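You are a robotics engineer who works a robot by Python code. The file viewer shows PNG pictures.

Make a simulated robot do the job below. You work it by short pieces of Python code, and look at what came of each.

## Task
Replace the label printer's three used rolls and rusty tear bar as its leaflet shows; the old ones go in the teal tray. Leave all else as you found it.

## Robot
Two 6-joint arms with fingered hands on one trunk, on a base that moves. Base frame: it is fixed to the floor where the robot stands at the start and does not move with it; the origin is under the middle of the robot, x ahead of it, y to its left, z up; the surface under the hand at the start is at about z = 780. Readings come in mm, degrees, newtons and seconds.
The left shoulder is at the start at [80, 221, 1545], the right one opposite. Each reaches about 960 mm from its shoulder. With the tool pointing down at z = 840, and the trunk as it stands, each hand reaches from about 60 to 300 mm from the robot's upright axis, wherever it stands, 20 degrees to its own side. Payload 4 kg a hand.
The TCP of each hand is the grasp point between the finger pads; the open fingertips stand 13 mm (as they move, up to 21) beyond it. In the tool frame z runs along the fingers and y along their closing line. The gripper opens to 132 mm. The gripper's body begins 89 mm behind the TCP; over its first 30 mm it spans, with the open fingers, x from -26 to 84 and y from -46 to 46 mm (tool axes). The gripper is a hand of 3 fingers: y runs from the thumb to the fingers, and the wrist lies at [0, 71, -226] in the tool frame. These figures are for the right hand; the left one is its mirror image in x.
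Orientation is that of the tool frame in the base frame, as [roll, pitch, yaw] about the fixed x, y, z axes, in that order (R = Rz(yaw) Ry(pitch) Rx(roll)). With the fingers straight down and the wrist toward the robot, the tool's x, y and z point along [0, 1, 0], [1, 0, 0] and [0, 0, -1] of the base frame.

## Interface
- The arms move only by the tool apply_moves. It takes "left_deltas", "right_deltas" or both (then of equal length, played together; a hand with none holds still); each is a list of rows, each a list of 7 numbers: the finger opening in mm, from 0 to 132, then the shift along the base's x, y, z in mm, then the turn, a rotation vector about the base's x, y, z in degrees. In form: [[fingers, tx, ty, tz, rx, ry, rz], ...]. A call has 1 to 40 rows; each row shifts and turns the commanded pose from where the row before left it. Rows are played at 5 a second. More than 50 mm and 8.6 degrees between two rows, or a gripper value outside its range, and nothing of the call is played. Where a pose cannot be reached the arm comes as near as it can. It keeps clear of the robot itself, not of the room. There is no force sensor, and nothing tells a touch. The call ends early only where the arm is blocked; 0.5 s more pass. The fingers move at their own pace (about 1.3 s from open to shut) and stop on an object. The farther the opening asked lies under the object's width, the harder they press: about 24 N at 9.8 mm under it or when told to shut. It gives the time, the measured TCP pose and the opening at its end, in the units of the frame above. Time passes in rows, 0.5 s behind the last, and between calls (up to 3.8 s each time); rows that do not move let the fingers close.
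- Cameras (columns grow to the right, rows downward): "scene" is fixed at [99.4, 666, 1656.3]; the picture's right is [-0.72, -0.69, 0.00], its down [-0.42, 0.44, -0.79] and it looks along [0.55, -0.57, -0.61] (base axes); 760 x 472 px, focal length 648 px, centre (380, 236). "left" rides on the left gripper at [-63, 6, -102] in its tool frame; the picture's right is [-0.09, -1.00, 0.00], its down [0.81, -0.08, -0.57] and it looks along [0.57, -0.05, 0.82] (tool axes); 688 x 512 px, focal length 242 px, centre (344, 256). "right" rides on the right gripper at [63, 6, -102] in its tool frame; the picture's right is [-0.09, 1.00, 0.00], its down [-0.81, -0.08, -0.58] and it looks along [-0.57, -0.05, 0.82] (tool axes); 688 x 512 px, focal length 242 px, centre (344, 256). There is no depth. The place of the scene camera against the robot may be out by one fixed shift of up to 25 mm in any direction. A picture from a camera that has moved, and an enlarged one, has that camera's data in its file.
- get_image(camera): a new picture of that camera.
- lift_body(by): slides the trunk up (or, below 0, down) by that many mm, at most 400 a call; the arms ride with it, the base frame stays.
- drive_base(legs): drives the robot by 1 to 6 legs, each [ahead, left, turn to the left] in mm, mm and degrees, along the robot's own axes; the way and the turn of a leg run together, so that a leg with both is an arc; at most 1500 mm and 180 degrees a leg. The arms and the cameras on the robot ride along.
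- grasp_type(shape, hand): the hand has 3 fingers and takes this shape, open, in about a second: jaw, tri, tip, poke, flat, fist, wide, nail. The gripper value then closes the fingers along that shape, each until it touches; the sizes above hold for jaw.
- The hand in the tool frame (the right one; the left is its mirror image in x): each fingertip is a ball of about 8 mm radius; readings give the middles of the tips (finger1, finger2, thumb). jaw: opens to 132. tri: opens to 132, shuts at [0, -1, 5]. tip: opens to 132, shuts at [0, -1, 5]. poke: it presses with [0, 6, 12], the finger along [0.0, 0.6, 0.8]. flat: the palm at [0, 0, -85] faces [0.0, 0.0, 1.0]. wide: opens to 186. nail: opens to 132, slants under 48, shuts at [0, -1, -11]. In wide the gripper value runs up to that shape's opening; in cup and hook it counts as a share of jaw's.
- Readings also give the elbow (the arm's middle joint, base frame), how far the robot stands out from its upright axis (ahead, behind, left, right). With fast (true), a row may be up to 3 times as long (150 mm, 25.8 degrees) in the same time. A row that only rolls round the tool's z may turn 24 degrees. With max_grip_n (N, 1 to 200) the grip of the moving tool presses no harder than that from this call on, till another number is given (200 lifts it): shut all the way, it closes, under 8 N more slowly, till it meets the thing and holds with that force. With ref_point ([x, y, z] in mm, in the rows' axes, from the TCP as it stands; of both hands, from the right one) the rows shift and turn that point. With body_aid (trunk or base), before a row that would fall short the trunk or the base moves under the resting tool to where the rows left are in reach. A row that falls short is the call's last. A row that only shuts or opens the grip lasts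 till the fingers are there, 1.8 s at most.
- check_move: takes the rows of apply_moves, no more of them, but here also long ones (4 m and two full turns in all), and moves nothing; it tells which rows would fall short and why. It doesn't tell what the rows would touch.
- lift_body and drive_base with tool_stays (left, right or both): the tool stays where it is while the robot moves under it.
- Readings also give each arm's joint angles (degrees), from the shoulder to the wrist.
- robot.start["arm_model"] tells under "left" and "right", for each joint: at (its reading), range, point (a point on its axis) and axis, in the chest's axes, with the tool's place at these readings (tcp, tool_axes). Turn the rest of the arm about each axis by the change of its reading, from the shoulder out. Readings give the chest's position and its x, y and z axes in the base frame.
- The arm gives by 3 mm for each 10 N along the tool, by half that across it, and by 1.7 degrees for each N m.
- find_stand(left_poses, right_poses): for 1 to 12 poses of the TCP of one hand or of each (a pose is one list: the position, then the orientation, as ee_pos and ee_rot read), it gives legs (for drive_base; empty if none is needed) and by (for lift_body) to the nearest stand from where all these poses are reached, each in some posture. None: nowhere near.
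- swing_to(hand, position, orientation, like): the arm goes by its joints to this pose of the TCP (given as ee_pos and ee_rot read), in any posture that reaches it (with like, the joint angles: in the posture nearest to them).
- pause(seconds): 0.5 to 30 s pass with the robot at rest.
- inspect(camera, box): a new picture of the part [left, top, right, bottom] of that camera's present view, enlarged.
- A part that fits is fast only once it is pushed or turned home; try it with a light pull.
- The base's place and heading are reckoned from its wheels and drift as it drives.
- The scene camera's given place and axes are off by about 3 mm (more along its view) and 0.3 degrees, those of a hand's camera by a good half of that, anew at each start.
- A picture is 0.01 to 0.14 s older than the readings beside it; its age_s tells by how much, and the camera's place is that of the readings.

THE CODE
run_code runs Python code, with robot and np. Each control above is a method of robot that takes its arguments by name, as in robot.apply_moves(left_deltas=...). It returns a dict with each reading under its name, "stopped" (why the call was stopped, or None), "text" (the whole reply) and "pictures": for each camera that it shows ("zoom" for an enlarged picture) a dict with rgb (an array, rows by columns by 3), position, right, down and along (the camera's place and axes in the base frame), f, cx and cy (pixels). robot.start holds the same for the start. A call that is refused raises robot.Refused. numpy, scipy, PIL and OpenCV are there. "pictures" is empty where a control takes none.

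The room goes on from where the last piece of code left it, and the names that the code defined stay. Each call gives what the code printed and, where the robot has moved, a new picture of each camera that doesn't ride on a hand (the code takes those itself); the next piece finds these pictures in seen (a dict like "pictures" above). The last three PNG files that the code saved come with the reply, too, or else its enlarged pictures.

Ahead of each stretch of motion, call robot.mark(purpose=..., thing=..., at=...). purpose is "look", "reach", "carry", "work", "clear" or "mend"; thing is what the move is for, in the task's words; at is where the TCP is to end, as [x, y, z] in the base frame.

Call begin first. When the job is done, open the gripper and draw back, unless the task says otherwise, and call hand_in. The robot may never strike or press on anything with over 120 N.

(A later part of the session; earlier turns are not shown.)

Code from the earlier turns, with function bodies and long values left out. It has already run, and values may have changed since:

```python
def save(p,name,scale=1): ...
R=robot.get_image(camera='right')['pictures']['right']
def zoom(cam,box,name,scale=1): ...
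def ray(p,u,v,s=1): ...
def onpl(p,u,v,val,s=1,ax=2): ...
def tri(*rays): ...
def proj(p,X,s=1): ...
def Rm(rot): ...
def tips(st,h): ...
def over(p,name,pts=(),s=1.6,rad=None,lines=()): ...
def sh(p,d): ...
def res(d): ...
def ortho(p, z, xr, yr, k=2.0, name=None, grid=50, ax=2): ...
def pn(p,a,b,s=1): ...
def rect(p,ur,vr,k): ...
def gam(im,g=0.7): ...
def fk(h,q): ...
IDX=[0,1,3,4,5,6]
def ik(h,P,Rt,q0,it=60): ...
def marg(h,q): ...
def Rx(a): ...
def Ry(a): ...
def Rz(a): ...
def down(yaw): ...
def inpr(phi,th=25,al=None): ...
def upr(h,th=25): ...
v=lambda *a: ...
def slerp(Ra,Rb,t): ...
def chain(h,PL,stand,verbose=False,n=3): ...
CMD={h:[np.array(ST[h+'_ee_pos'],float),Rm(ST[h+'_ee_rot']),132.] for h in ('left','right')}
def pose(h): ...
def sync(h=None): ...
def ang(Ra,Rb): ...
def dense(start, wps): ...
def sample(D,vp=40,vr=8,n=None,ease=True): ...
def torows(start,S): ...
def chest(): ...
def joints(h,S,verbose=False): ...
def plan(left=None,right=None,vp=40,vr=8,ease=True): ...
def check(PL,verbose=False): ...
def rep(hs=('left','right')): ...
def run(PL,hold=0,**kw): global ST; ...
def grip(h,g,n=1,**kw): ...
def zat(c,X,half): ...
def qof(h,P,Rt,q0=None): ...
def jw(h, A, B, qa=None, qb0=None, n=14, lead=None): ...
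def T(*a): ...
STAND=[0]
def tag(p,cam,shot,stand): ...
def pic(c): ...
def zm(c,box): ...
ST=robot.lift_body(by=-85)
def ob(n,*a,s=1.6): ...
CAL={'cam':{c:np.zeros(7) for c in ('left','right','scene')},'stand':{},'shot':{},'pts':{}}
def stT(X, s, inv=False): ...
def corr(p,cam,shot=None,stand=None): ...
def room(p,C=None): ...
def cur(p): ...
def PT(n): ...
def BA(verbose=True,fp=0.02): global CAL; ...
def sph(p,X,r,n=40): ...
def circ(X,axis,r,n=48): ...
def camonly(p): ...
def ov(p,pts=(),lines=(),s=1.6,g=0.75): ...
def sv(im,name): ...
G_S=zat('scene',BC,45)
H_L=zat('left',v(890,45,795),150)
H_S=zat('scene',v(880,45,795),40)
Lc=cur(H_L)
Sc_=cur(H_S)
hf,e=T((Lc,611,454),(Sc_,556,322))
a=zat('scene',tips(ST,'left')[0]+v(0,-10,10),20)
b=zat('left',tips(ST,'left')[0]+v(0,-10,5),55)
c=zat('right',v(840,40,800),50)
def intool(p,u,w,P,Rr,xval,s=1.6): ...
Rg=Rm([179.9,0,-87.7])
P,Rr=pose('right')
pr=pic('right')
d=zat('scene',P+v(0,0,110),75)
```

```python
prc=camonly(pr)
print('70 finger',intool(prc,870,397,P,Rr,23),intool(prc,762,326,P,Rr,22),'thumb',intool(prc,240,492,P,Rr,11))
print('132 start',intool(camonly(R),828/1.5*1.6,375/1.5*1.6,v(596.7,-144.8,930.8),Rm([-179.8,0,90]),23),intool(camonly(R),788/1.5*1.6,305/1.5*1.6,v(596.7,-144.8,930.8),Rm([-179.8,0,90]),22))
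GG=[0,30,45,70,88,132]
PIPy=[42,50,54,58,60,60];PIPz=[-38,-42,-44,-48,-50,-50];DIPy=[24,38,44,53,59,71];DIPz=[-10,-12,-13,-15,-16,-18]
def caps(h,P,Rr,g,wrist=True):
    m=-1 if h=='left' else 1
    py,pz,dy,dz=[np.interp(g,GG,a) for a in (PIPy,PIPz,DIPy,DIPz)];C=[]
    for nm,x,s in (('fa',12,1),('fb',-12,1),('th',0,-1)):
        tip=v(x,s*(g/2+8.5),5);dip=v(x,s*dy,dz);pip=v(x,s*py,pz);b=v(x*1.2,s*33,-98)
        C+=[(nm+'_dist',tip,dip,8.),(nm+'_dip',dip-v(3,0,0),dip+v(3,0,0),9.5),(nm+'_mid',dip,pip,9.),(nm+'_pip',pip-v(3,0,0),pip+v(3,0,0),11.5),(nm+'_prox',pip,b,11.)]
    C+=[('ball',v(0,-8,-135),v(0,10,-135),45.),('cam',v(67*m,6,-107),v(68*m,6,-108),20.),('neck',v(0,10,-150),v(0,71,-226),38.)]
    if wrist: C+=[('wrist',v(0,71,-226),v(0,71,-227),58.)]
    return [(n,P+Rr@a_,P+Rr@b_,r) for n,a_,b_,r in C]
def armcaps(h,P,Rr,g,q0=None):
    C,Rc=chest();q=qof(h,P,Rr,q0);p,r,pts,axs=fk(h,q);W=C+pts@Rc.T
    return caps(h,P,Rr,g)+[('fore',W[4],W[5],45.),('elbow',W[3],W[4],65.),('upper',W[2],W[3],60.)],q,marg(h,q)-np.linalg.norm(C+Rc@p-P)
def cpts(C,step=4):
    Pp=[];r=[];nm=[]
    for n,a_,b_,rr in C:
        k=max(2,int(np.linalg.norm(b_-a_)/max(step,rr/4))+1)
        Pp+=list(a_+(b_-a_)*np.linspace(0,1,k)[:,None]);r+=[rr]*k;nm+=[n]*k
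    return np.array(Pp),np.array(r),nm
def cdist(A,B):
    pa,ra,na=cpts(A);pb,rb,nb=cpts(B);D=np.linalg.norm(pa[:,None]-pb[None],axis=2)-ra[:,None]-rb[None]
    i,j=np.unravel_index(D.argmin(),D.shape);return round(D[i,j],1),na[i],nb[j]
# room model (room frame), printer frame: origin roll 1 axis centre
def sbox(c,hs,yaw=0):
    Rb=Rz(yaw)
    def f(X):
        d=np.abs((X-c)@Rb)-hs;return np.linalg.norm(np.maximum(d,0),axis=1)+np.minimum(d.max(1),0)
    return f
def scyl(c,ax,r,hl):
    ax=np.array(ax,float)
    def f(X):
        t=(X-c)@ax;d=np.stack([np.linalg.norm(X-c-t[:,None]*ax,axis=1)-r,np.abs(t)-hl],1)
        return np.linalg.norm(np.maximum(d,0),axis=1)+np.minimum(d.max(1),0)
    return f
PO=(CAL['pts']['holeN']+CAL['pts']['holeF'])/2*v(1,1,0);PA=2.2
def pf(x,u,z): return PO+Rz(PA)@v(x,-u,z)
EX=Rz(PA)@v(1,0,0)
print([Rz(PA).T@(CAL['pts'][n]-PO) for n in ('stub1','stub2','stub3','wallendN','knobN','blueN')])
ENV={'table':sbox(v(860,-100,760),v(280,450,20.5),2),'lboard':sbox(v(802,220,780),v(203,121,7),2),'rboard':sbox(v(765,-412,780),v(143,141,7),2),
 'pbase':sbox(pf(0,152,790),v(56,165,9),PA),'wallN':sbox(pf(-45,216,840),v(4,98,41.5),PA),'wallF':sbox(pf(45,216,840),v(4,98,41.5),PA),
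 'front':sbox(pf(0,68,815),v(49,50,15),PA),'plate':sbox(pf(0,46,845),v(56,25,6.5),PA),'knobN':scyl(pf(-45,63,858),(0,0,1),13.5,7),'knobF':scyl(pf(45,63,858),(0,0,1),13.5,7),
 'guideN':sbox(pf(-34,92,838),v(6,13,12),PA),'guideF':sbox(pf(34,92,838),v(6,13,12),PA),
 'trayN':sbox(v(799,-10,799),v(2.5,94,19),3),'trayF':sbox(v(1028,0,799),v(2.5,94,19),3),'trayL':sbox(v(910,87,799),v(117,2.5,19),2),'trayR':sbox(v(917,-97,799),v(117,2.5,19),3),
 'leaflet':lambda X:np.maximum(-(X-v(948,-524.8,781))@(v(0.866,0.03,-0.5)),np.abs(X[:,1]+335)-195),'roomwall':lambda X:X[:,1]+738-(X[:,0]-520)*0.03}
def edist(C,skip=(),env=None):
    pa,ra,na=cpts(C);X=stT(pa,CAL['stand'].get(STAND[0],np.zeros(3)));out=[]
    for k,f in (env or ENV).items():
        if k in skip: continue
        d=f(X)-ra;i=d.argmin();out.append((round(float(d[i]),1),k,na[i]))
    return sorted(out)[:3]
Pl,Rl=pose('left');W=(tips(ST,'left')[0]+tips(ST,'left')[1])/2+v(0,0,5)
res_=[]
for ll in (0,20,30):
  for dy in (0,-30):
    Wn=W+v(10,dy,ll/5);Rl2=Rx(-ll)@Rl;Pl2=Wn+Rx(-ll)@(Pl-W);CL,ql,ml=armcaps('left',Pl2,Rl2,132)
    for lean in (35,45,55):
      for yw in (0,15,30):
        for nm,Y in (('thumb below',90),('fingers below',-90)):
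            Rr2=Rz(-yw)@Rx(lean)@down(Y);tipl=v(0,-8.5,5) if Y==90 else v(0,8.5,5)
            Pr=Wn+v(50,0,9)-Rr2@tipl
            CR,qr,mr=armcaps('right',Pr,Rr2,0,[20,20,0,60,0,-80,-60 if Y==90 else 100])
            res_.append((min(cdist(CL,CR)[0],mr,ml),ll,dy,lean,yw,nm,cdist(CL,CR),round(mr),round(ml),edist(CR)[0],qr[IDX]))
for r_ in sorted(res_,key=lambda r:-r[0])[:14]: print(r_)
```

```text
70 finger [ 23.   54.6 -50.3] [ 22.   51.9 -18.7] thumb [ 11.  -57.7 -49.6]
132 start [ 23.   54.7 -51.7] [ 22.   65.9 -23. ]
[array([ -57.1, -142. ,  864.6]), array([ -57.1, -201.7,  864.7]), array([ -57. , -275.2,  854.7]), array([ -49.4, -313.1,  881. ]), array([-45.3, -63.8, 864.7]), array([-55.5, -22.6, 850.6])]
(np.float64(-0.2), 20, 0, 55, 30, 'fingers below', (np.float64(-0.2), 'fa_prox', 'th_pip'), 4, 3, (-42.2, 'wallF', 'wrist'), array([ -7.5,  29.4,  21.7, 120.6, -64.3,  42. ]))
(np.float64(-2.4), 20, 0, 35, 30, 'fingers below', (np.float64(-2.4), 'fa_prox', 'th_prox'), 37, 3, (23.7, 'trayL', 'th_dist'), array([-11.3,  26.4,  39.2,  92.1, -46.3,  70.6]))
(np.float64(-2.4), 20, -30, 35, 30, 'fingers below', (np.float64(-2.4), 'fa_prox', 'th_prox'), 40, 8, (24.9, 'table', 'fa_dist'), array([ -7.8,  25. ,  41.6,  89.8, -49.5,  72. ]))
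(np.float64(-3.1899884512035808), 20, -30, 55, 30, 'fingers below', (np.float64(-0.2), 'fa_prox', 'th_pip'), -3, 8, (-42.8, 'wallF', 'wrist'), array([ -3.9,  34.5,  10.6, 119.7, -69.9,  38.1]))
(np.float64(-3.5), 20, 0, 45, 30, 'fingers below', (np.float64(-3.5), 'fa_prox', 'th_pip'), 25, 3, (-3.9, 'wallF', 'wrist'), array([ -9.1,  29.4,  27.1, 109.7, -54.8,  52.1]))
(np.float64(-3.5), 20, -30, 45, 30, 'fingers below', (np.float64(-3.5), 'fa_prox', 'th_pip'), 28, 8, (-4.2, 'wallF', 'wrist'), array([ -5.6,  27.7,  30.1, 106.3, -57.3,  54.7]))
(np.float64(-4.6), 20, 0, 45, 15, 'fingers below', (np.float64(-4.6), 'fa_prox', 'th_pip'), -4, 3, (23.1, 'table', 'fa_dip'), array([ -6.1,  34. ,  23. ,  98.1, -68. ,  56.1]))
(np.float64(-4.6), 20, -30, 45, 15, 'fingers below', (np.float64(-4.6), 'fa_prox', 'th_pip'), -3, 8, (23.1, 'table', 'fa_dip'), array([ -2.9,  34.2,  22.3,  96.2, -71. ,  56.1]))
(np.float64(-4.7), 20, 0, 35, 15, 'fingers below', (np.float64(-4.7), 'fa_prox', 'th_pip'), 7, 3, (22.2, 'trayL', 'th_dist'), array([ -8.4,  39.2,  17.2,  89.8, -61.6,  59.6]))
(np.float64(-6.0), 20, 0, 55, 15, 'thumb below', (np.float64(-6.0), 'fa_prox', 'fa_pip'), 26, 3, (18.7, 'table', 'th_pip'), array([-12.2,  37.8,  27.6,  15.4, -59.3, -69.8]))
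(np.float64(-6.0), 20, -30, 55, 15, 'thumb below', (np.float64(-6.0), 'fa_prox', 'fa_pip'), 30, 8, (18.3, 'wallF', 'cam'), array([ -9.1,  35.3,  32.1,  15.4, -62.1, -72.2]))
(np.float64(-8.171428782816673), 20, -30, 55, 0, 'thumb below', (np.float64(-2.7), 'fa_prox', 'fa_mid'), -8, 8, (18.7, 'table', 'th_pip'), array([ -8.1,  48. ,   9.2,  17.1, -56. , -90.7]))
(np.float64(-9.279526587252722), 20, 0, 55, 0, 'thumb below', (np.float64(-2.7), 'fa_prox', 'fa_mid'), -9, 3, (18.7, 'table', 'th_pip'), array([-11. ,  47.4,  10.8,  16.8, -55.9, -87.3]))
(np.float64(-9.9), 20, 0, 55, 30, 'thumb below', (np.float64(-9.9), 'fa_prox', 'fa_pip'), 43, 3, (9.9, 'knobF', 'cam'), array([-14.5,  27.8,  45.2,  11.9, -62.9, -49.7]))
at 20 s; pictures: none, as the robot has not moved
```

```python
PIPy=[42,49,52,55,58,58];PIPz=[-40,-44,-46,-50,-50,-50];DIPy=[24,37,43,52,58,69];DIPz=[-11,-14,-15,-17,-17,-19]
res_=[]
for ll in (0,12,20):
  for dy in (-10,-40):
    Wn=W+v(18,dy,ll/6);Rl2=Rx(-ll)@Rl;Pl2=Wn+Rx(-ll)@(Pl-W);CL,ql,ml=armcaps('left',Pl2,Rl2,132)
    for d_ in (62,70):
     for lean in (35,42,50):
      for yw in (10,20,30):
        for nm,Y in (('thumb below',90),('fingers below',-90)):
            Rr2=Rz(-yw)@Rx(lean)@down(Y);tipl=v(0,-8.5,5) if Y==90 else v(0,8.5,5)
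            Pr=Wn+v(d_,0,3)-Rr2@tipl
            CR,qr,mr=armcaps('right',Pr,Rr2,0,[20,20,0,60,0,-80,-60 if Y==90 else 100])
            cd=cdist(CL,CR);ed=edist(CR,skip=('table',))[0]
            res_.append((round(min(cd[0],mr,ml*2,ed[0]),1),ll,dy,d_,lean,yw,nm,cd,round(mr),round(ml),ed,qr[IDX]))
for r_ in sorted(res_,key=lambda r:-r[0])[:16]: print(r_)
```

```text
(np.float64(7.2), 20, -40, 70, 35, 30, 'fingers below', (np.float64(7.2), 'ball', 'th_prox'), 13, 8, (31.4, 'trayR', 'fa_pip'), array([ -6.3,  39. ,  14.7,  99.6, -51.9,  55.4]))
(np.float64(7.1), 20, -40, 62, 35, 30, 'fingers below', (np.float64(7.1), 'fa_prox', 'th_prox'), 25, 8, (31.8, 'trayR', 'fa_pip'), array([ -6.4,  32.8,  26.8,  95. , -51. ,  62.8]))
(np.float64(6.8), 20, -40, 70, 42, 30, 'fingers below', (np.float64(12.1), 'ball', 'th_pip'), 7, 8, (15.0, 'wallF', 'wrist'), array([ -4.8,  36. ,  17. , 106.2, -56.8,  50.6]))
(np.float64(5.8), 20, -10, 62, 35, 30, 'fingers below', (np.float64(7.1), 'fa_prox', 'th_prox'), 20, 3, (33.1, 'trayL', 'th_dip'), array([ -9.7,  35.2,  22.1,  98.9, -48.5,  59.5]))
(np.float64(4.8), 12, -40, 70, 42, 30, 'fingers below', (np.float64(4.8), 'ball', 'th_prox'), 10, 10, (14.0, 'wallF', 'wrist'), array([ -4.8,  32.3,  24.5, 104. , -55.5,  54.8]))
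(np.float64(3.8), 20, -40, 62, 42, 30, 'fingers below', (np.float64(7.8), 'fa_prox', 'th_pip'), 4, 8, (10.1, 'wallF', 'wrist'), array([ -4.8,  39.3,   9.1, 108.8, -58.5,  45.6]))
(np.float64(2.7), 20, -10, 70, 42, 30, 'thumb below', (np.float64(2.7), 'fa_prox', 'fa_prox'), 5, 3, (29.0, 'trayL', 'fa_dist'), array([-16.2,  48.5,  10.7,   1.6, -57.8, -44.3]))
(np.float64(2.7), 20, -40, 70, 42, 30, 'thumb below', (np.float64(2.7), 'fa_prox', 'fa_prox'), 20, 8, (31.9, 'trayR', 'th_prox'), array([-13.3,  42.5,  22.5,   1.6, -63.7, -47.1]))
(np.float64(2.3), 20, -10, 70, 50, 30, 'thumb below', (np.float64(2.3), 'fa_prox', 'fa_pip'), 23, 3, (30.5, 'trayL', 'fa_dist'), array([-14.1,  39.7,  24.8,   8.4, -57.9, -49.7]))
(np.float64(2.3), 20, -40, 70, 50, 30, 'thumb below', (np.float64(2.3), 'fa_prox', 'fa_pip'), 29, 8, (23.1, 'trayR', 'th_prox'), array([-11.1,  36.5,  30.9,   8.5, -61.1, -52.4]))
(np.float64(1.5), 12, -40, 62, 42, 30, 'fingers below', (np.float64(1.5), 'fa_prox', 'th_prox'), 7, 10, (9.0, 'wallF', 'wrist'), array([ -4.8,  37.2,  13.4, 107.6, -57.8,  47.9]))
(np.float64(0.7), 20, -40, 62, 35, 20, 'fingers below', (np.float64(6.8), 'fa_prox', 'th_prox'), 1, 8, (29.7, 'trayR', 'fa_prox'), array([ -4.7,  40.2,  14.4,  91.5, -60.3,  57.5]))
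(np.float64(0.3), 20, -10, 70, 50, 20, 'thumb below', (np.float64(2.8), 'fa_prox', 'fa_pip'), 0, 3, (31.5, 'trayL', 'fa_dist'), array([-12.7,  47.2,  10.8,  10.2, -53. , -62.6]))
(np.float64(0.1), 12, -40, 70, 50, 20, 'thumb below', (np.float64(0.1), 'fa_prox', 'fa_pip'), 7, 10, (17.2, 'trayR', 'th_prox'), array([ -9.8,  45.4,  13.9,  10.4, -54.7, -65.5]))
(np.float64(0.1), 20, -10, 70, 35, 30, 'thumb below', (np.float64(0.5), 'fa_prox', 'fa_prox'), 0, 3, (27.4, 'trayL', 'fa_dist'), array([-18.1,  47.2,  16.6,  -3.5, -67.5, -40.2]))
(np.float64(0.1), 20, -40, 70, 35, 20, 'fingers below', (np.float64(7.1), 'ball', 'th_prox'), 0, 8, (29.3, 'trayR', 'fa_prox'), array([ -4.6,  37.9,  20.1,  89.7, -59.9,  61.3]))
at 20 s; pictures: none, as the robot has not moved
```

```python
rng=np.random.default_rng(0)
BD=(hf+v(0,0,-5)-W);BD/=np.linalg.norm(BD);print(W,BD*100)
def cfg(x,Y):
    wx,wy,ll,lyw,d_,lean,yw=x
    Wn=v(wx,wy,W[2]+ll/7);M=Rz(lyw)@Rx(-ll);Rl2=M@Rl;Pl2=Wn+M@(Pl-W)
    Rr2=Rz(lyw-yw)@Rx(lean)@down(Y);tipl=v(0,-8.5,5) if Y==90 else v(0,8.5,5)
    Pr=Wn+M@BD*d_+v(0,0,13)-Rr2@tipl
    return Pl2,Rl2,Pr,Rr2,Wn
def score(x,Y,show=False):
    Pl2,Rl2,Pr,Rr2,Wn=cfg(x,Y)
    CL,ql,ml=armcaps('left',Pl2,Rl2,132);CR,qr,mr=armcaps('right',Pr,Rr2,0,[10,30,0,40,0 if Y==90 else 90,-60,-60 if Y==90 else 60])
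    cd=cdist(CL,CR);ed=edist(CR,skip=('table',))[0];el=edist(CL,skip=('table',))[0]
    if show: print(x,Y,cd,round(ml),round(mr),ed,el,ql[IDX],qr[IDX])
    return min(cd[0],mr*1.2,ml*1.5,ed[0],el[0]*1.2)
lo=v(828,-60,0,-10,55,25,-10);hi=v(850,40,40,40,68,60,28)
for Y in (-90,90):
    xb=v(835,0,20,10,65,38,25);sb=score(xb,Y)
    for it in range(260):
        x=np.clip(xb+rng.normal(size=7)*(hi-lo)*0.2*rng.random(),lo,hi);s_=score(x,Y)
        if s_>sb: xb,sb=x,s_
    score(xb,Y,True)
    if Y==-90: XA=xb
    else: XB=xb
```

```text
[817.2  38.3 800.4] [ 99.1  -2.6 -13.3]
[828.  -21.4  30.9   6.8  58.1  38.4  28. ] -90 (np.float64(12.6), 'fa_prox', 'th_pip') 8 13 (12.6, 'trayR', 'fa_pip') (18.3, 'trayN', 'fb_dist') [ -14.    34.5   31.1   22.   -19.6 -163.5] [ -2.1  36.7  18.8  93.5 -63.7  57. ]
[831.7   3.7  32.3  12.9  65.   55.5  27.9] 90 (np.float64(15.2), 'fa_pip', 'fa_dip') 18 16 (22.7, 'trayR', 'th_prox') (18.4, 'trayL', 'th_pip') [ -11.2   29.8   38.9   15.7  -21.2 -154.1] [ -9.1  38.3  27.3  15.6 -59.7 -72.3]
at 20 s; pictures: none, as the robot has not moved
```

```python
BU=np.cross(BD,[0,1,0]);BU/=np.linalg.norm(BU);BL=np.cross(BU,BD)   # bar frame: along, left, up
FB=np.array([BD,BL,BU]).T;print(FB*100)
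BW=hf-BU*5-BD*88   # bar centre line at the wedge
def cfg(x,Y):
    wx,wy,wz,ll,lyw,lp,d_,rel,yw=x
    Wn=v(wx,wy,wz);M=Rz(lyw)@Ry(lp)@Rx(-ll);Rl2=M@Rl;Pl2=Wn+M@(Pl-BW)
    F=M@FB
    Rr2=F@Rz(-yw)@Rx(rel)@down(Y)
    Pr=Wn+F[:,0]*d_-Rr2@v(0,0,4)
    return Pl2,Rl2,Pr,Rr2,Wn
def score(x,Y,show=False):
    Pl2,Rl2,Pr,Rr2,Wn=cfg(x,Y)
    CL,ql,ml=armcaps('left',Pl2,Rl2,132);CR,qr,mr=armcaps('right',Pr,Rr2,30,[10,30,0,40,0 if Y==90 else 90,-60,-60 if Y==90 else 60])
    cd=cdist(CL,CR);ed=edist(CR)[0];el=edist(CL)[0]
    if show: print(x,Y,cd,round(ml),round(mr),ed,el,ql[IDX],qr[IDX])
    return min(cd[0],mr*1.2,ml*1.5,ed[0],el[0]*1.2,25)-0.02*(x[2]-820)
lo=v(790,-60,820,15,-10,-15,55,70,-12);hi=v(850,50,920,55,40,10,80,100,12)
for Y in (-90,90):
    xb=v(815,0,870,35,15,0,70,75,10);sb=score(xb,Y)
    for it in range(400):
        x=np.clip(xb+rng.normal(size=9)*(hi-lo)*0.2*rng.random(),lo,hi);s_=score(x,Y)
        if s_>sb: xb,sb=x,s_
    score(xb,Y,True)
    if Y==-90: XA=xb
    else: XB=xb
```

```text
[[ 99.1   2.6  13.3]
 [ -2.6 100.   -0. ]
 [-13.3  -0.3  99.1]]
[815.5 -17.2 852.3  33.6   8.2 -15.   79.6  70.   11.9] -90 (np.float64(30.8), 'fa_prox', 'th_pip') 19 30 (41.1, 'trayR', 'fb_pip') (21.1, 'trayN', 'fb_dist') [ -15.1   16.    67.5   10.1  -21.6 -153.3] [ -1.   33.4  32.1  85.6 -75.2  51.2]
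[797.2  42.2 858.9  48.6  30.7 -12.8  74.7  75.   -3. ] 90 (np.float64(26.0), 'th_pip', 'fb_dip') 48 33 (40.9, 'trayL', 'th_dist') (20.9, 'trayN', 'fb_dist') [  -7.2    3.5   78.7   -2.4  -14.1 -124.5] [-23.1  43.   35.1 -13.1 -71.5 -88.4]
at 20 s; pictures: none, as the robot has not moved
```

```python
XH=v(815,-17,855,35,8,-15,73,76,11);score(XH,-90,True)
Pl2,Rl2,Pr,Rr2,Wn=cfg(XH,-90);Ppre=Pr-Rr2[:,2]*50;print(Pl2,Pr,Ppre,Rr2*100)
def pathclear(PL,skip=(),step=1):
    n=len(list(PL.values())[0]);qs={h:np.array(ST[h+'_joint angles']) for h in ('left','right')};best={}
    for i in list(range(0,n,step))+[n-1]:
        Cs={}
        for h in ('left','right'):
            s=PL[h][i] if h in PL else CMD[h]
            Cs[h],qs[h],m=armcaps(h,s[0],s[1],s[2],qs[h])
            if h in PL:
                e=edist(Cs[h],skip)[0]
                if h not in best or e[0]<best[h][0]: best[h]=e+(i,)
        c_=cdist(Cs['left'],Cs['right'])
        if 'arms' not in best or c_[0]<best['arms'][0]: best['arms']=c_+(i,)
    print(best)
wl=[(CMD['left'][0]+v(6,-4,45),CMD['left'][1],132,25),(Pl2,Rl2,132)]
wr=jw('right',CMD['right'],(Ppre,Rr2,32))
PL=plan(left=wl,right=wr,vp=30,vr=7)
check(PL);pathclear(PL)
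print(np.array([s[0] for s in PL['right']])[::2])
```

```text
[815. -17. 855.  35.   8. -15.  73.  76.  11.] -90 (np.float64(27.7), 'fa_prox', 'th_pip') 15 21 (37.6, 'trayR', 'fb_pip') (23.1, 'trayN', 'fb_dist') [ -14.5   15.8   67.8   14.4  -21.5 -156.7] [  0.2  36.8  22.9  89.5 -79.6  44.7]
[888.5  -4.4 872.6] [885.8 -16.7 869.9] [872.  -50.1 904.4] [[ 95.6   9.6  27.7]
 [-11.9 -73.5  66.8]
 [ 26.8 -67.1 -69.1]]
left 12 rows; min margin 15.3 end [ -14.5   15.8   67.8   14.4  -21.5 -156.7]
right 12 rows; min margin 22.6 end [  3.9  26.2  48.3  85.9 -83.6  59.4]
every row is in reach
left fingertips at the last pose, as now bent (base frame): [[817.0, -10.0, 843.0], [819.0, -30.0, 857.0], [961.0, 6.0, 886.0]]
right fingertips at the last pose, as now bent (base frame): [[889.0, -80.0, 875.0], [866.0, -77.0, 869.0], [868.0, -15.0, 931.0]]
{'left': (13.1, 'trayN', 'fa_dist', 0), 'right': (31.5, 'wallF', 'fb_dist', 5), 'arms': (np.float64(37.2), 'fa_pip', 'th_dist', 9)}
[[ 729.5 -212.3  993.4]
 [ 758.5 -186.3  964. ]
 [ 786.5 -154.4  937.9]
 [ 813.7 -117.9  918. ]
 [ 841.6  -80.7  906.7]
 [ 867.2  -54.   904.3]]
at 20 s; pictures: scene
```

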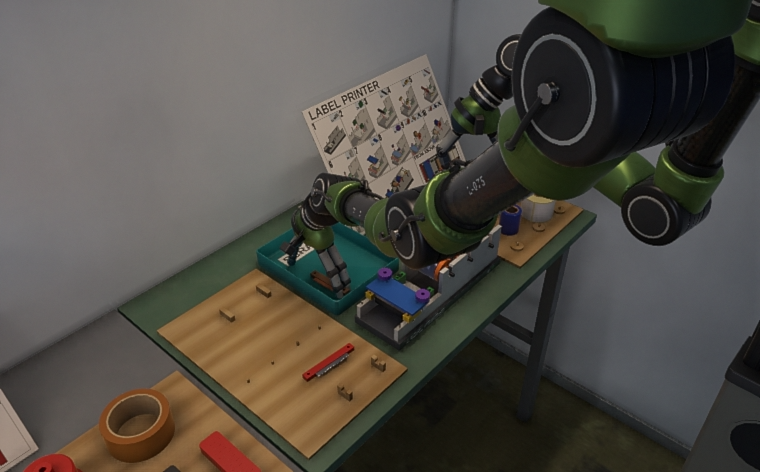

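```python
robot.mark(purpose='mend',thing='rusty tear bar',at=[886,-17,870])
run(PL)
I_L=zat('left',Wn+v(50,0,10),150);I_R=zat('right',Wn+v(50,0,10),130);I_S=zat('scene',Wn+v(50,0,10),45)
sv(ov(cur(I_L)),'a.png');sv(ov(cur(I_R)),'b.png');sv(ov(cur(I_S)),'c.png')
```

```text
left [888.2  -5.4 872.4] [-163.5  -34.4  -89.7] w 131.0 | meas-cmd [-0.3 -1.  -0.2] [-0.1  0.  -0.1] | q [ -14.7   14.9   69.4   13.7  -22.  -156.1] tips [[-12.1, 73.8, 5.7], [12.1, 74.8, 4.8], [0.3, -74.6, 4.5]]
right [870.9 -51.3 904.5] [-135.8  -15.5   -7.4] w 31.6 | meas-cmd [-1.1 -1.2  0.1] [ 0.   0.  -0.3] | q [  4.   24.8  50.9  85.8 -83.7  60.4] tips [[12.0, 23.8, 4.6], [-12.0, 23.8, 4.7], [-0.2, -25.0, 3.8]]
t 23.5 stopped None chest [222.8, 1.1, 1460.3]
at 24 s; pictures: scene, a.png, b.png, c.png
```

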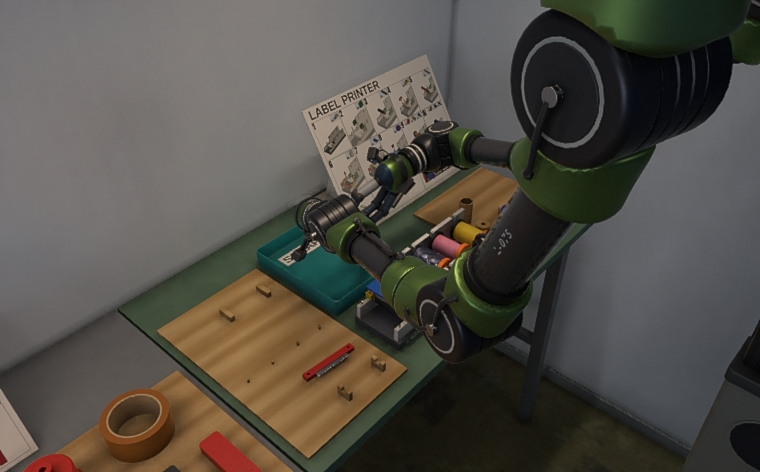

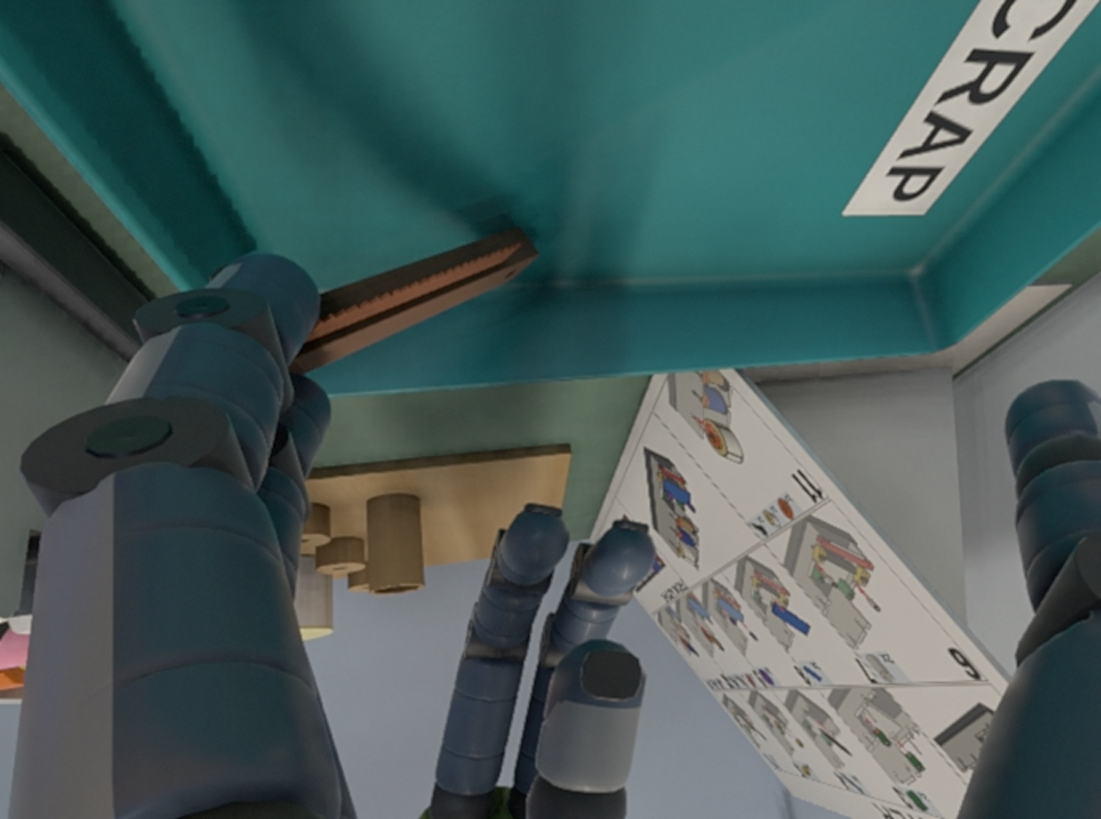

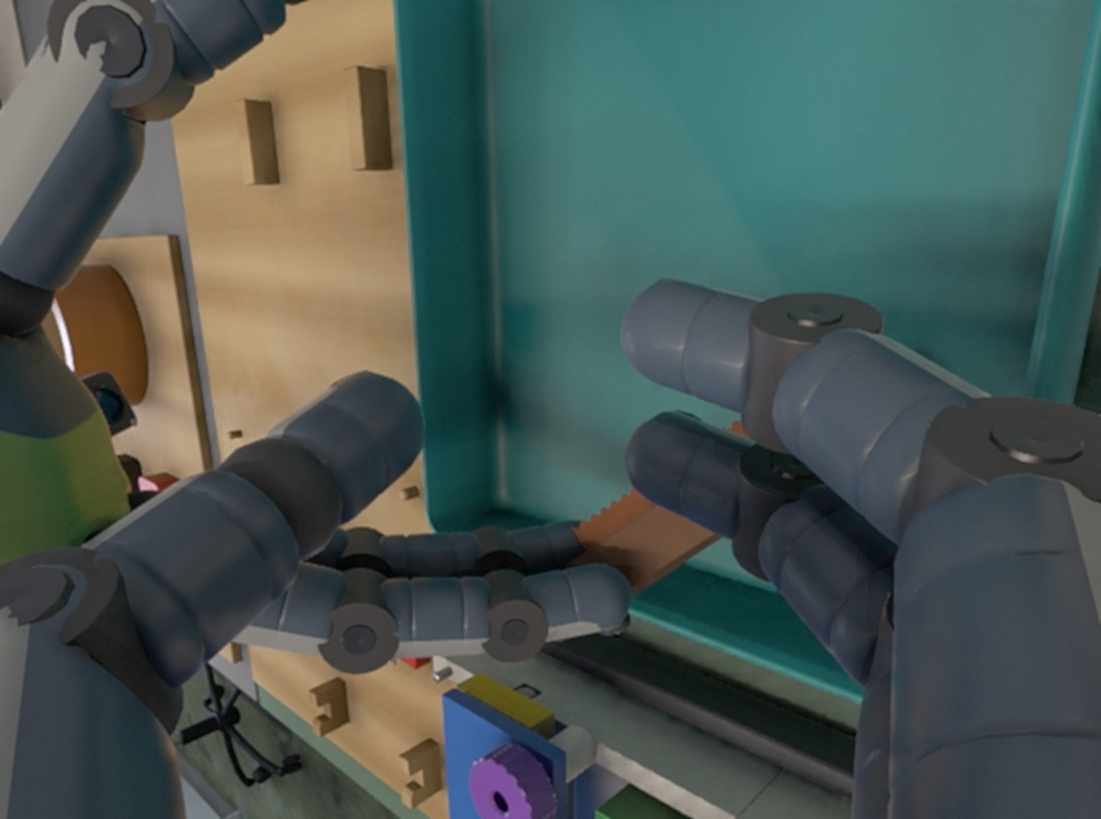

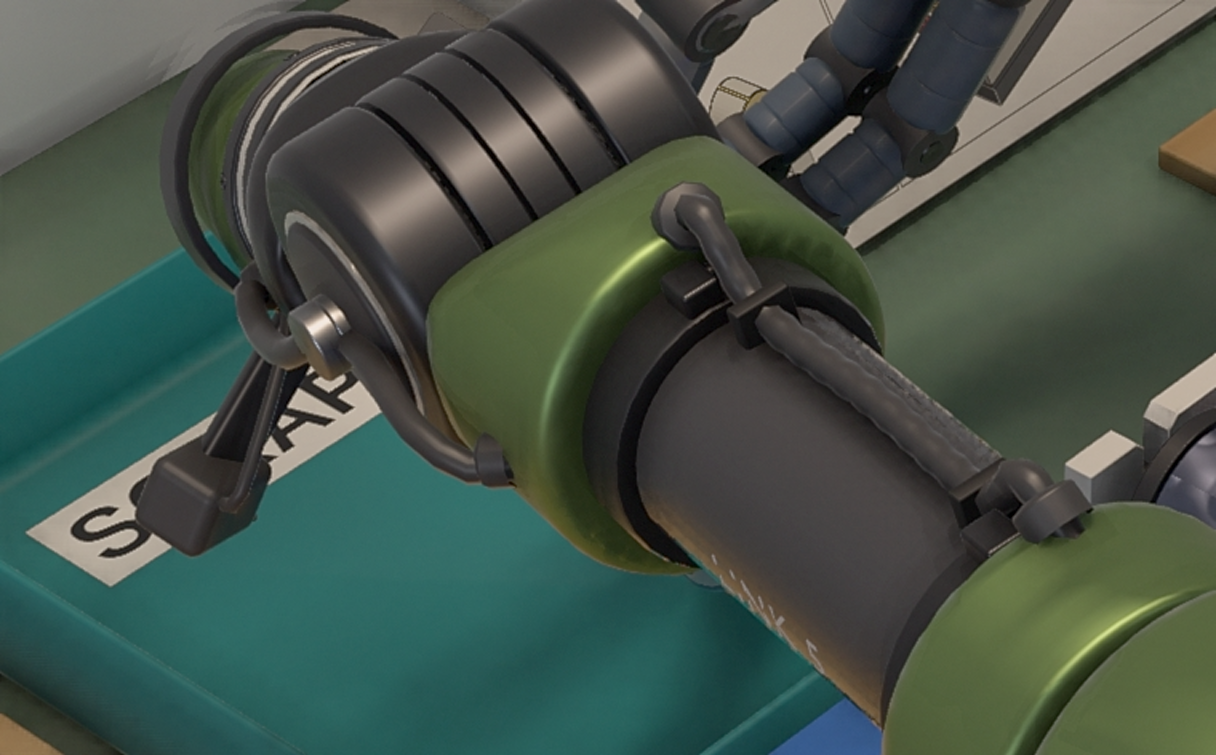

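```python
Pl,Rl=pose('left');Lc=camonly(I_L)
hh=intool(Lc,511,276,Pl,Rl,0);print('far hole tool',hh,Pl+Rl@hh)
for u,w in ((539,253),(520,226)): x=intool(Lc,u,w,Pl,Rl,-7);print('far corner',x,Pl+Rl@x)
for u,w in ((322,293),(350,283),(400,266)): x=intool(Lc,u,w,Pl,Rl,-7);print('bottom edge',x,Pl+Rl@x)
for u,w in ((300,372),(400,325)): x=intool(Lc,u,w,Pl,Rl,7);print('top far edge',x,Pl+Rl@x)
print(tips(ST,'left'))
a=zat('right',tips(ST,'left')[1],45);sv(ov(cur(a),g=0.5),'a.png')
b=zat('left',Pl+Rl@v(0,50,30),60);sv(ov(cur(b),g=0.5),'b.png')
```

```text
far hole tool [ 0.  42.6 57.6] [863.9 -43.6 816.8]
far corner [-7.  35.2 56.4] [870.6 -35.9 815.6]
far corner [-7.  43.6 75.5] [868.1 -47.6 798.5]
bottom edge [-7.  72.  22.3] [825.6 -23.6 833.9]
bottom edge [-7.  69.  28.4] [830.2 -26.4 829.8]
bottom edge [-7.  62.8 40. ] [839.4 -31.6 822.1]
top far edge [ 7.  75.9 14.6] [819.7 -31.6 847. ]
top far edge [ 7.  64.6 39.2] [837.6 -43.1 830.2]
[[819.1 -10.7 843.8]
 [818.  -30.4 857.9]
 [961.    4.3 886.5]]
at 24 s; pictures: a.png, b.png
```

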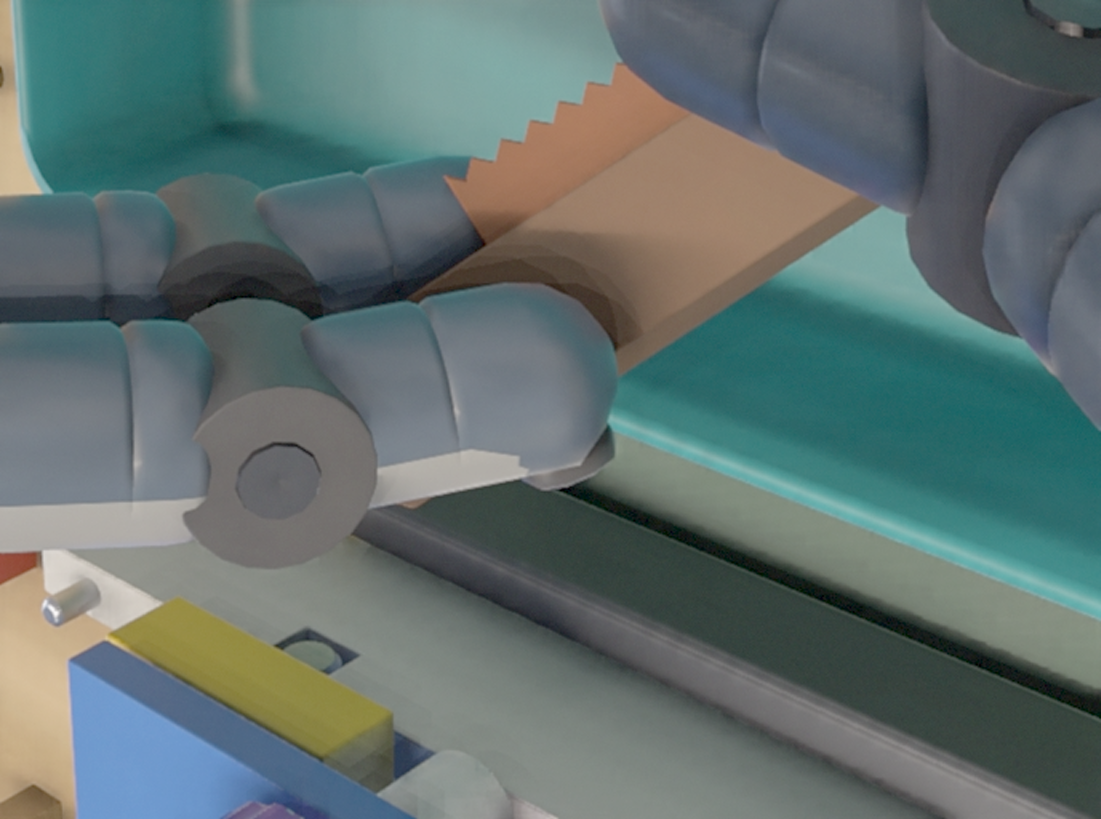

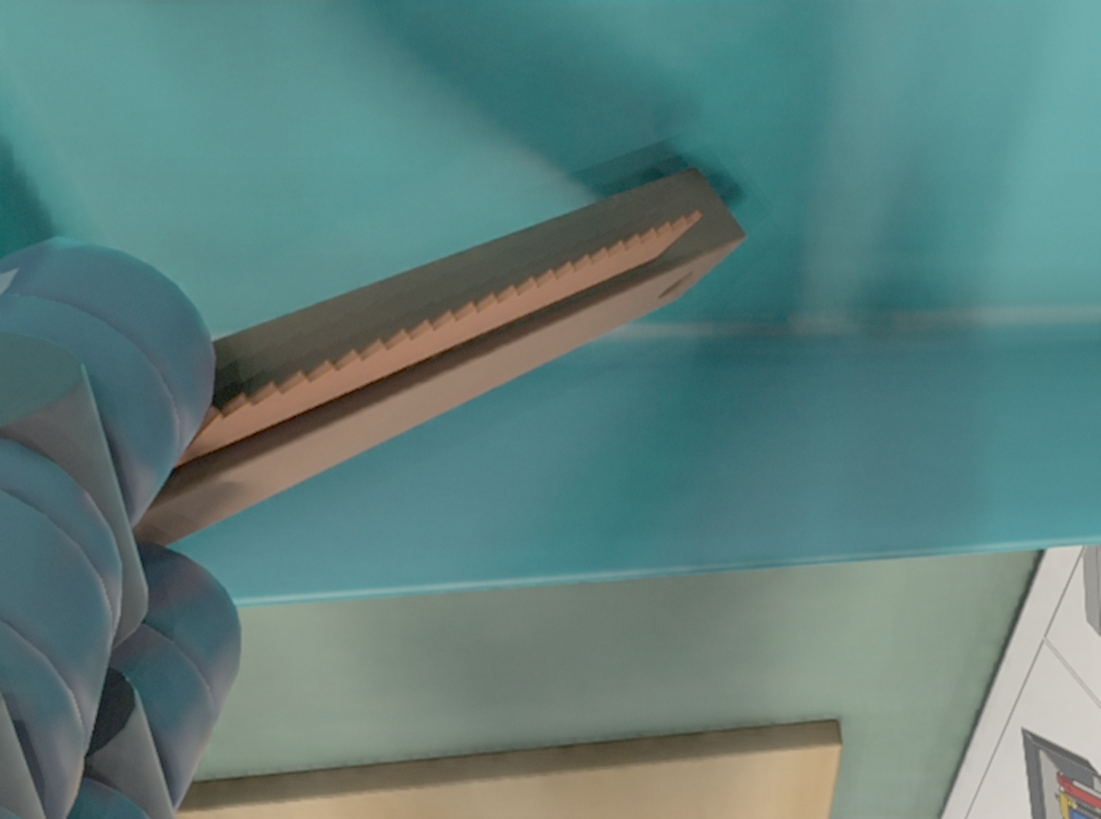

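```python
robot.mark(purpose='mend',thing='rusty tear bar',at=[868,45,835])
RW=(v(720,-220,1000),down(-135),70)
RU=down(-178)
def wp(w,g,Rr=RU): return v(*w)-Rr@v(0,g/2+11,1)
wl=[(wp((860,40,880),85),RU,85,20),(wp((845,45,836),32),RU,32)]
wr=jw('right',CMD['right'],RW,qb0=[7,3,0,117,30,-93,136])
PL=plan(left=wl,right=wr,vp=30,vr=7)
check(PL);pathclear(PL)
print(np.array([list(s[0])+[s[2]] for s in PL['left']]))
```

```text
left 12 rows; min margin 17.1 end [ -19.8   26.4   56.6  -18.8  -46.6 -150. ]
right 12 rows; min margin 22.5 end [  8.    3.3 116.6  30.8 -92.5 136.3]
every row is in reach
left fingertips at the last pose, as now bent (base frame): [[799.0, 55.0, 830.0], [797.0, 31.0, 831.0], [947.0, 48.0, 832.0]]
right fingertips at the last pose, as now bent (base frame): [[711.0, -246.0, 994.0], [694.0, -229.0, 994.0], [737.0, -202.0, 996.0]]
{'left': (19.2, 'trayL', 'fb_dist', 11), 'right': (31.0, 'wallF', 'fb_dist', 5), 'arms': (np.float64(36.9), 'fa_pip', 'th_dist', 0)}
[[890.1  -1.5 873.1 129. ]
 [893.3   4.5 874.2 123. ]
 [896.5  10.4 875.3 116.9]
 [899.7  16.4 876.4 110.9]
 [902.9  22.3 877.5 104.9]
 [906.1  28.2 878.5  98.8]
 [909.3  34.2 879.6  92.8]
 [910.3  40.3 878.3  84. ]
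 [899.1  43.3 865.8  66.7]
 [885.5  44.6 851.4  49.3]
 [876.1  45.5 841.3  37.2]
 [872.   45.9 837.   32. ]]
at 24 s; pictures: scene
```

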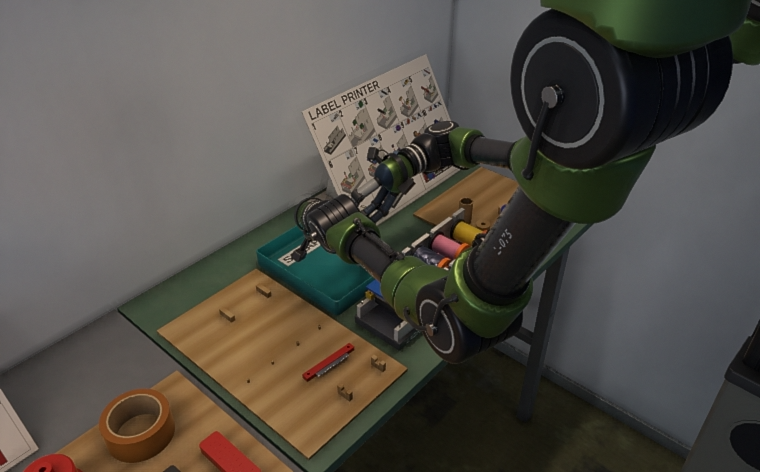

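```python
wl=[(wp((858,40,888),85),RU,85,20),(wp((845,45,836),32),RU,32)]
PL=plan(left=wl,right=wr,vp=30,vr=7)
run(PL)
J_L=zat('left',v(870,45,815),140);J_S=zat('scene',v(870,45,805),40);J_R=zat('right',v(870,45,805),50)
sv(ov(cur(J_L)),'a.png');sv(ov(cur(J_S)),'b.png');sv(ov(cur(J_R)),'c.png')
```

```text
left [873.5  46.1 834.7] [-180.     0.1  -87.9] w 52.3 | meas-cmd [ 1.5  0.2 -2.3] [0.1 0.  0.1] | q [ -20.    25.8   57.7  -19.3  -47.  -149.8] tips [[-12.2, 36.5, 8.6], [11.7, 43.4, 9.0], [-0.8, -33.0, 6.2]]
right [ 716.9 -220.9  999.2] [-179.9   -0.1  -45.1] w 69.4 | meas-cmd [-3.1 -0.9 -0.8] [-0.  -0.1 -0.1] | q [  8.1   2.2 117.9  30.8 -92.5 136.3] tips [[11.8, 42.9, 5.7], [-11.4, 43.6, 5.2], [-0.1, -44.2, 3.4]]
t 26.9 stopped None chest [222.4, 0.8, 1460.2]
at 27 s; pictures: scene, a.png, b.png, c.png
```

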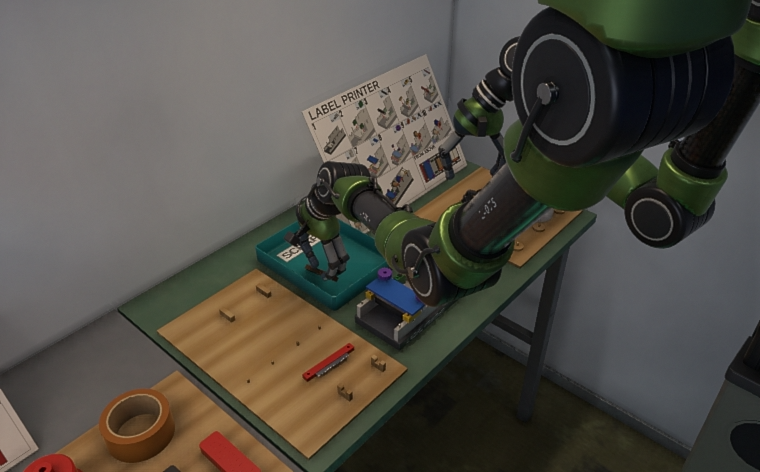

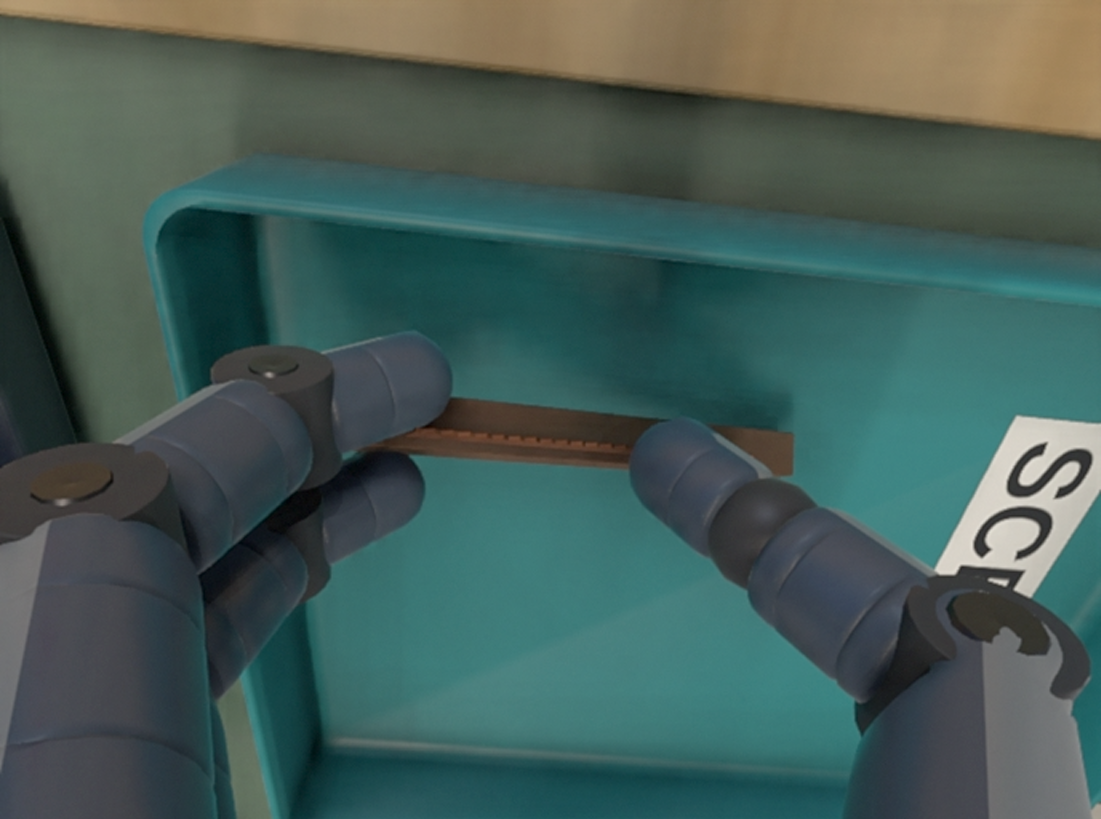

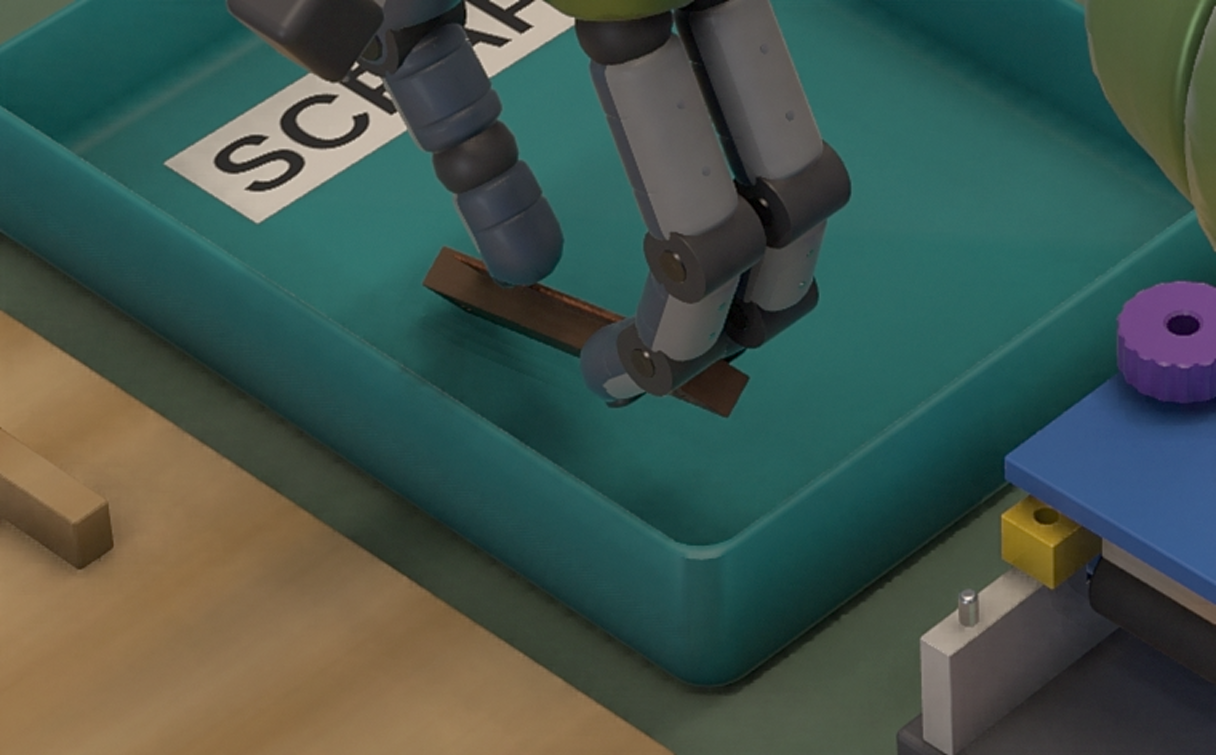

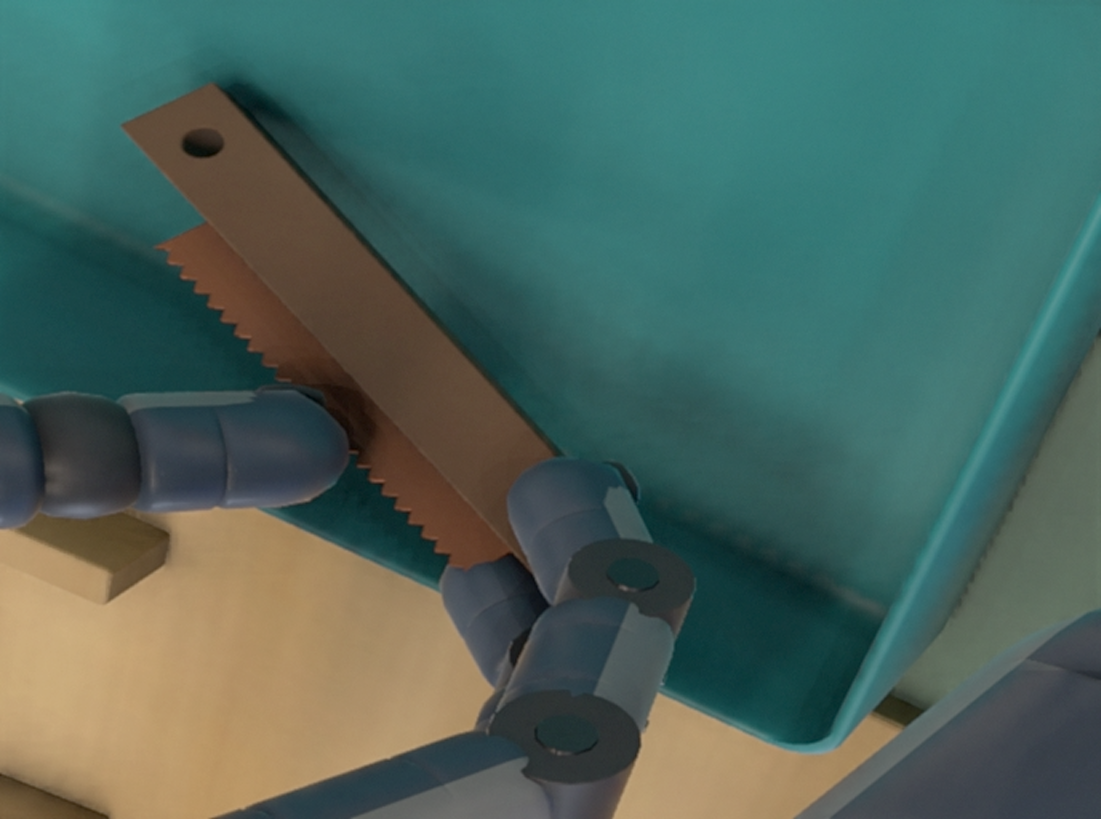

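```python
th=tips(ST,'left')[2];P0,R0_=pose('left');print(th)
R1=Ry(9)@RU
P1=th+v(0,0,803-th[2])+Ry(9)@(P0-th)+(CMD['left'][0]-P0)
PL=plan(left=[(P1,R1,32)],vp=6,vr=3)
check(PL);run(PL)
print(tips(ST,'left'))
J_L=zat('left',v(870,45,800),140);J_S=zat('scene',v(870,45,800),40);J_R=zat('right',v(870,45,800),50)
sv(ov(cur(J_L)),'a.png');sv(ov(cur(J_S)),'b.png');sv(ov(cur(J_R)),'c.png')
```

```text
[906.4  48.1 828.5]
left 5 rows; min margin 19.8 end [ -18.5   36.5   37.4  -14.7  -45.5 -152.2]
every row is in reach
left fingertips at the last pose, as now bent (base frame): [[855.0, 57.0, 817.0], [851.0, 33.0, 816.0], [887.0, 46.0, 816.0]]
left [881.5  46.9 828.9] [174.1  -0.1 -87.4] w 28.9 | meas-cmd [ 8.1  1.  12.3] [-0.3 -3.1  0.6] | q [ -18.6   33.5   44.5  -15.8  -46.8 -151.6] tips [[-12.2, 22.7, 6.2], [12.4, 27.7, 4.3], [-0.2, -11.9, -1.7]]
t 28.5 stopped None chest [217.8, 0.2, 1461.2]
[[857.8  58.  825. ]
 [854.1  33.2 827.5]
 [893.5  47.6 829.4]]
at 29 s; pictures: scene, a.png, b.png, c.png
```

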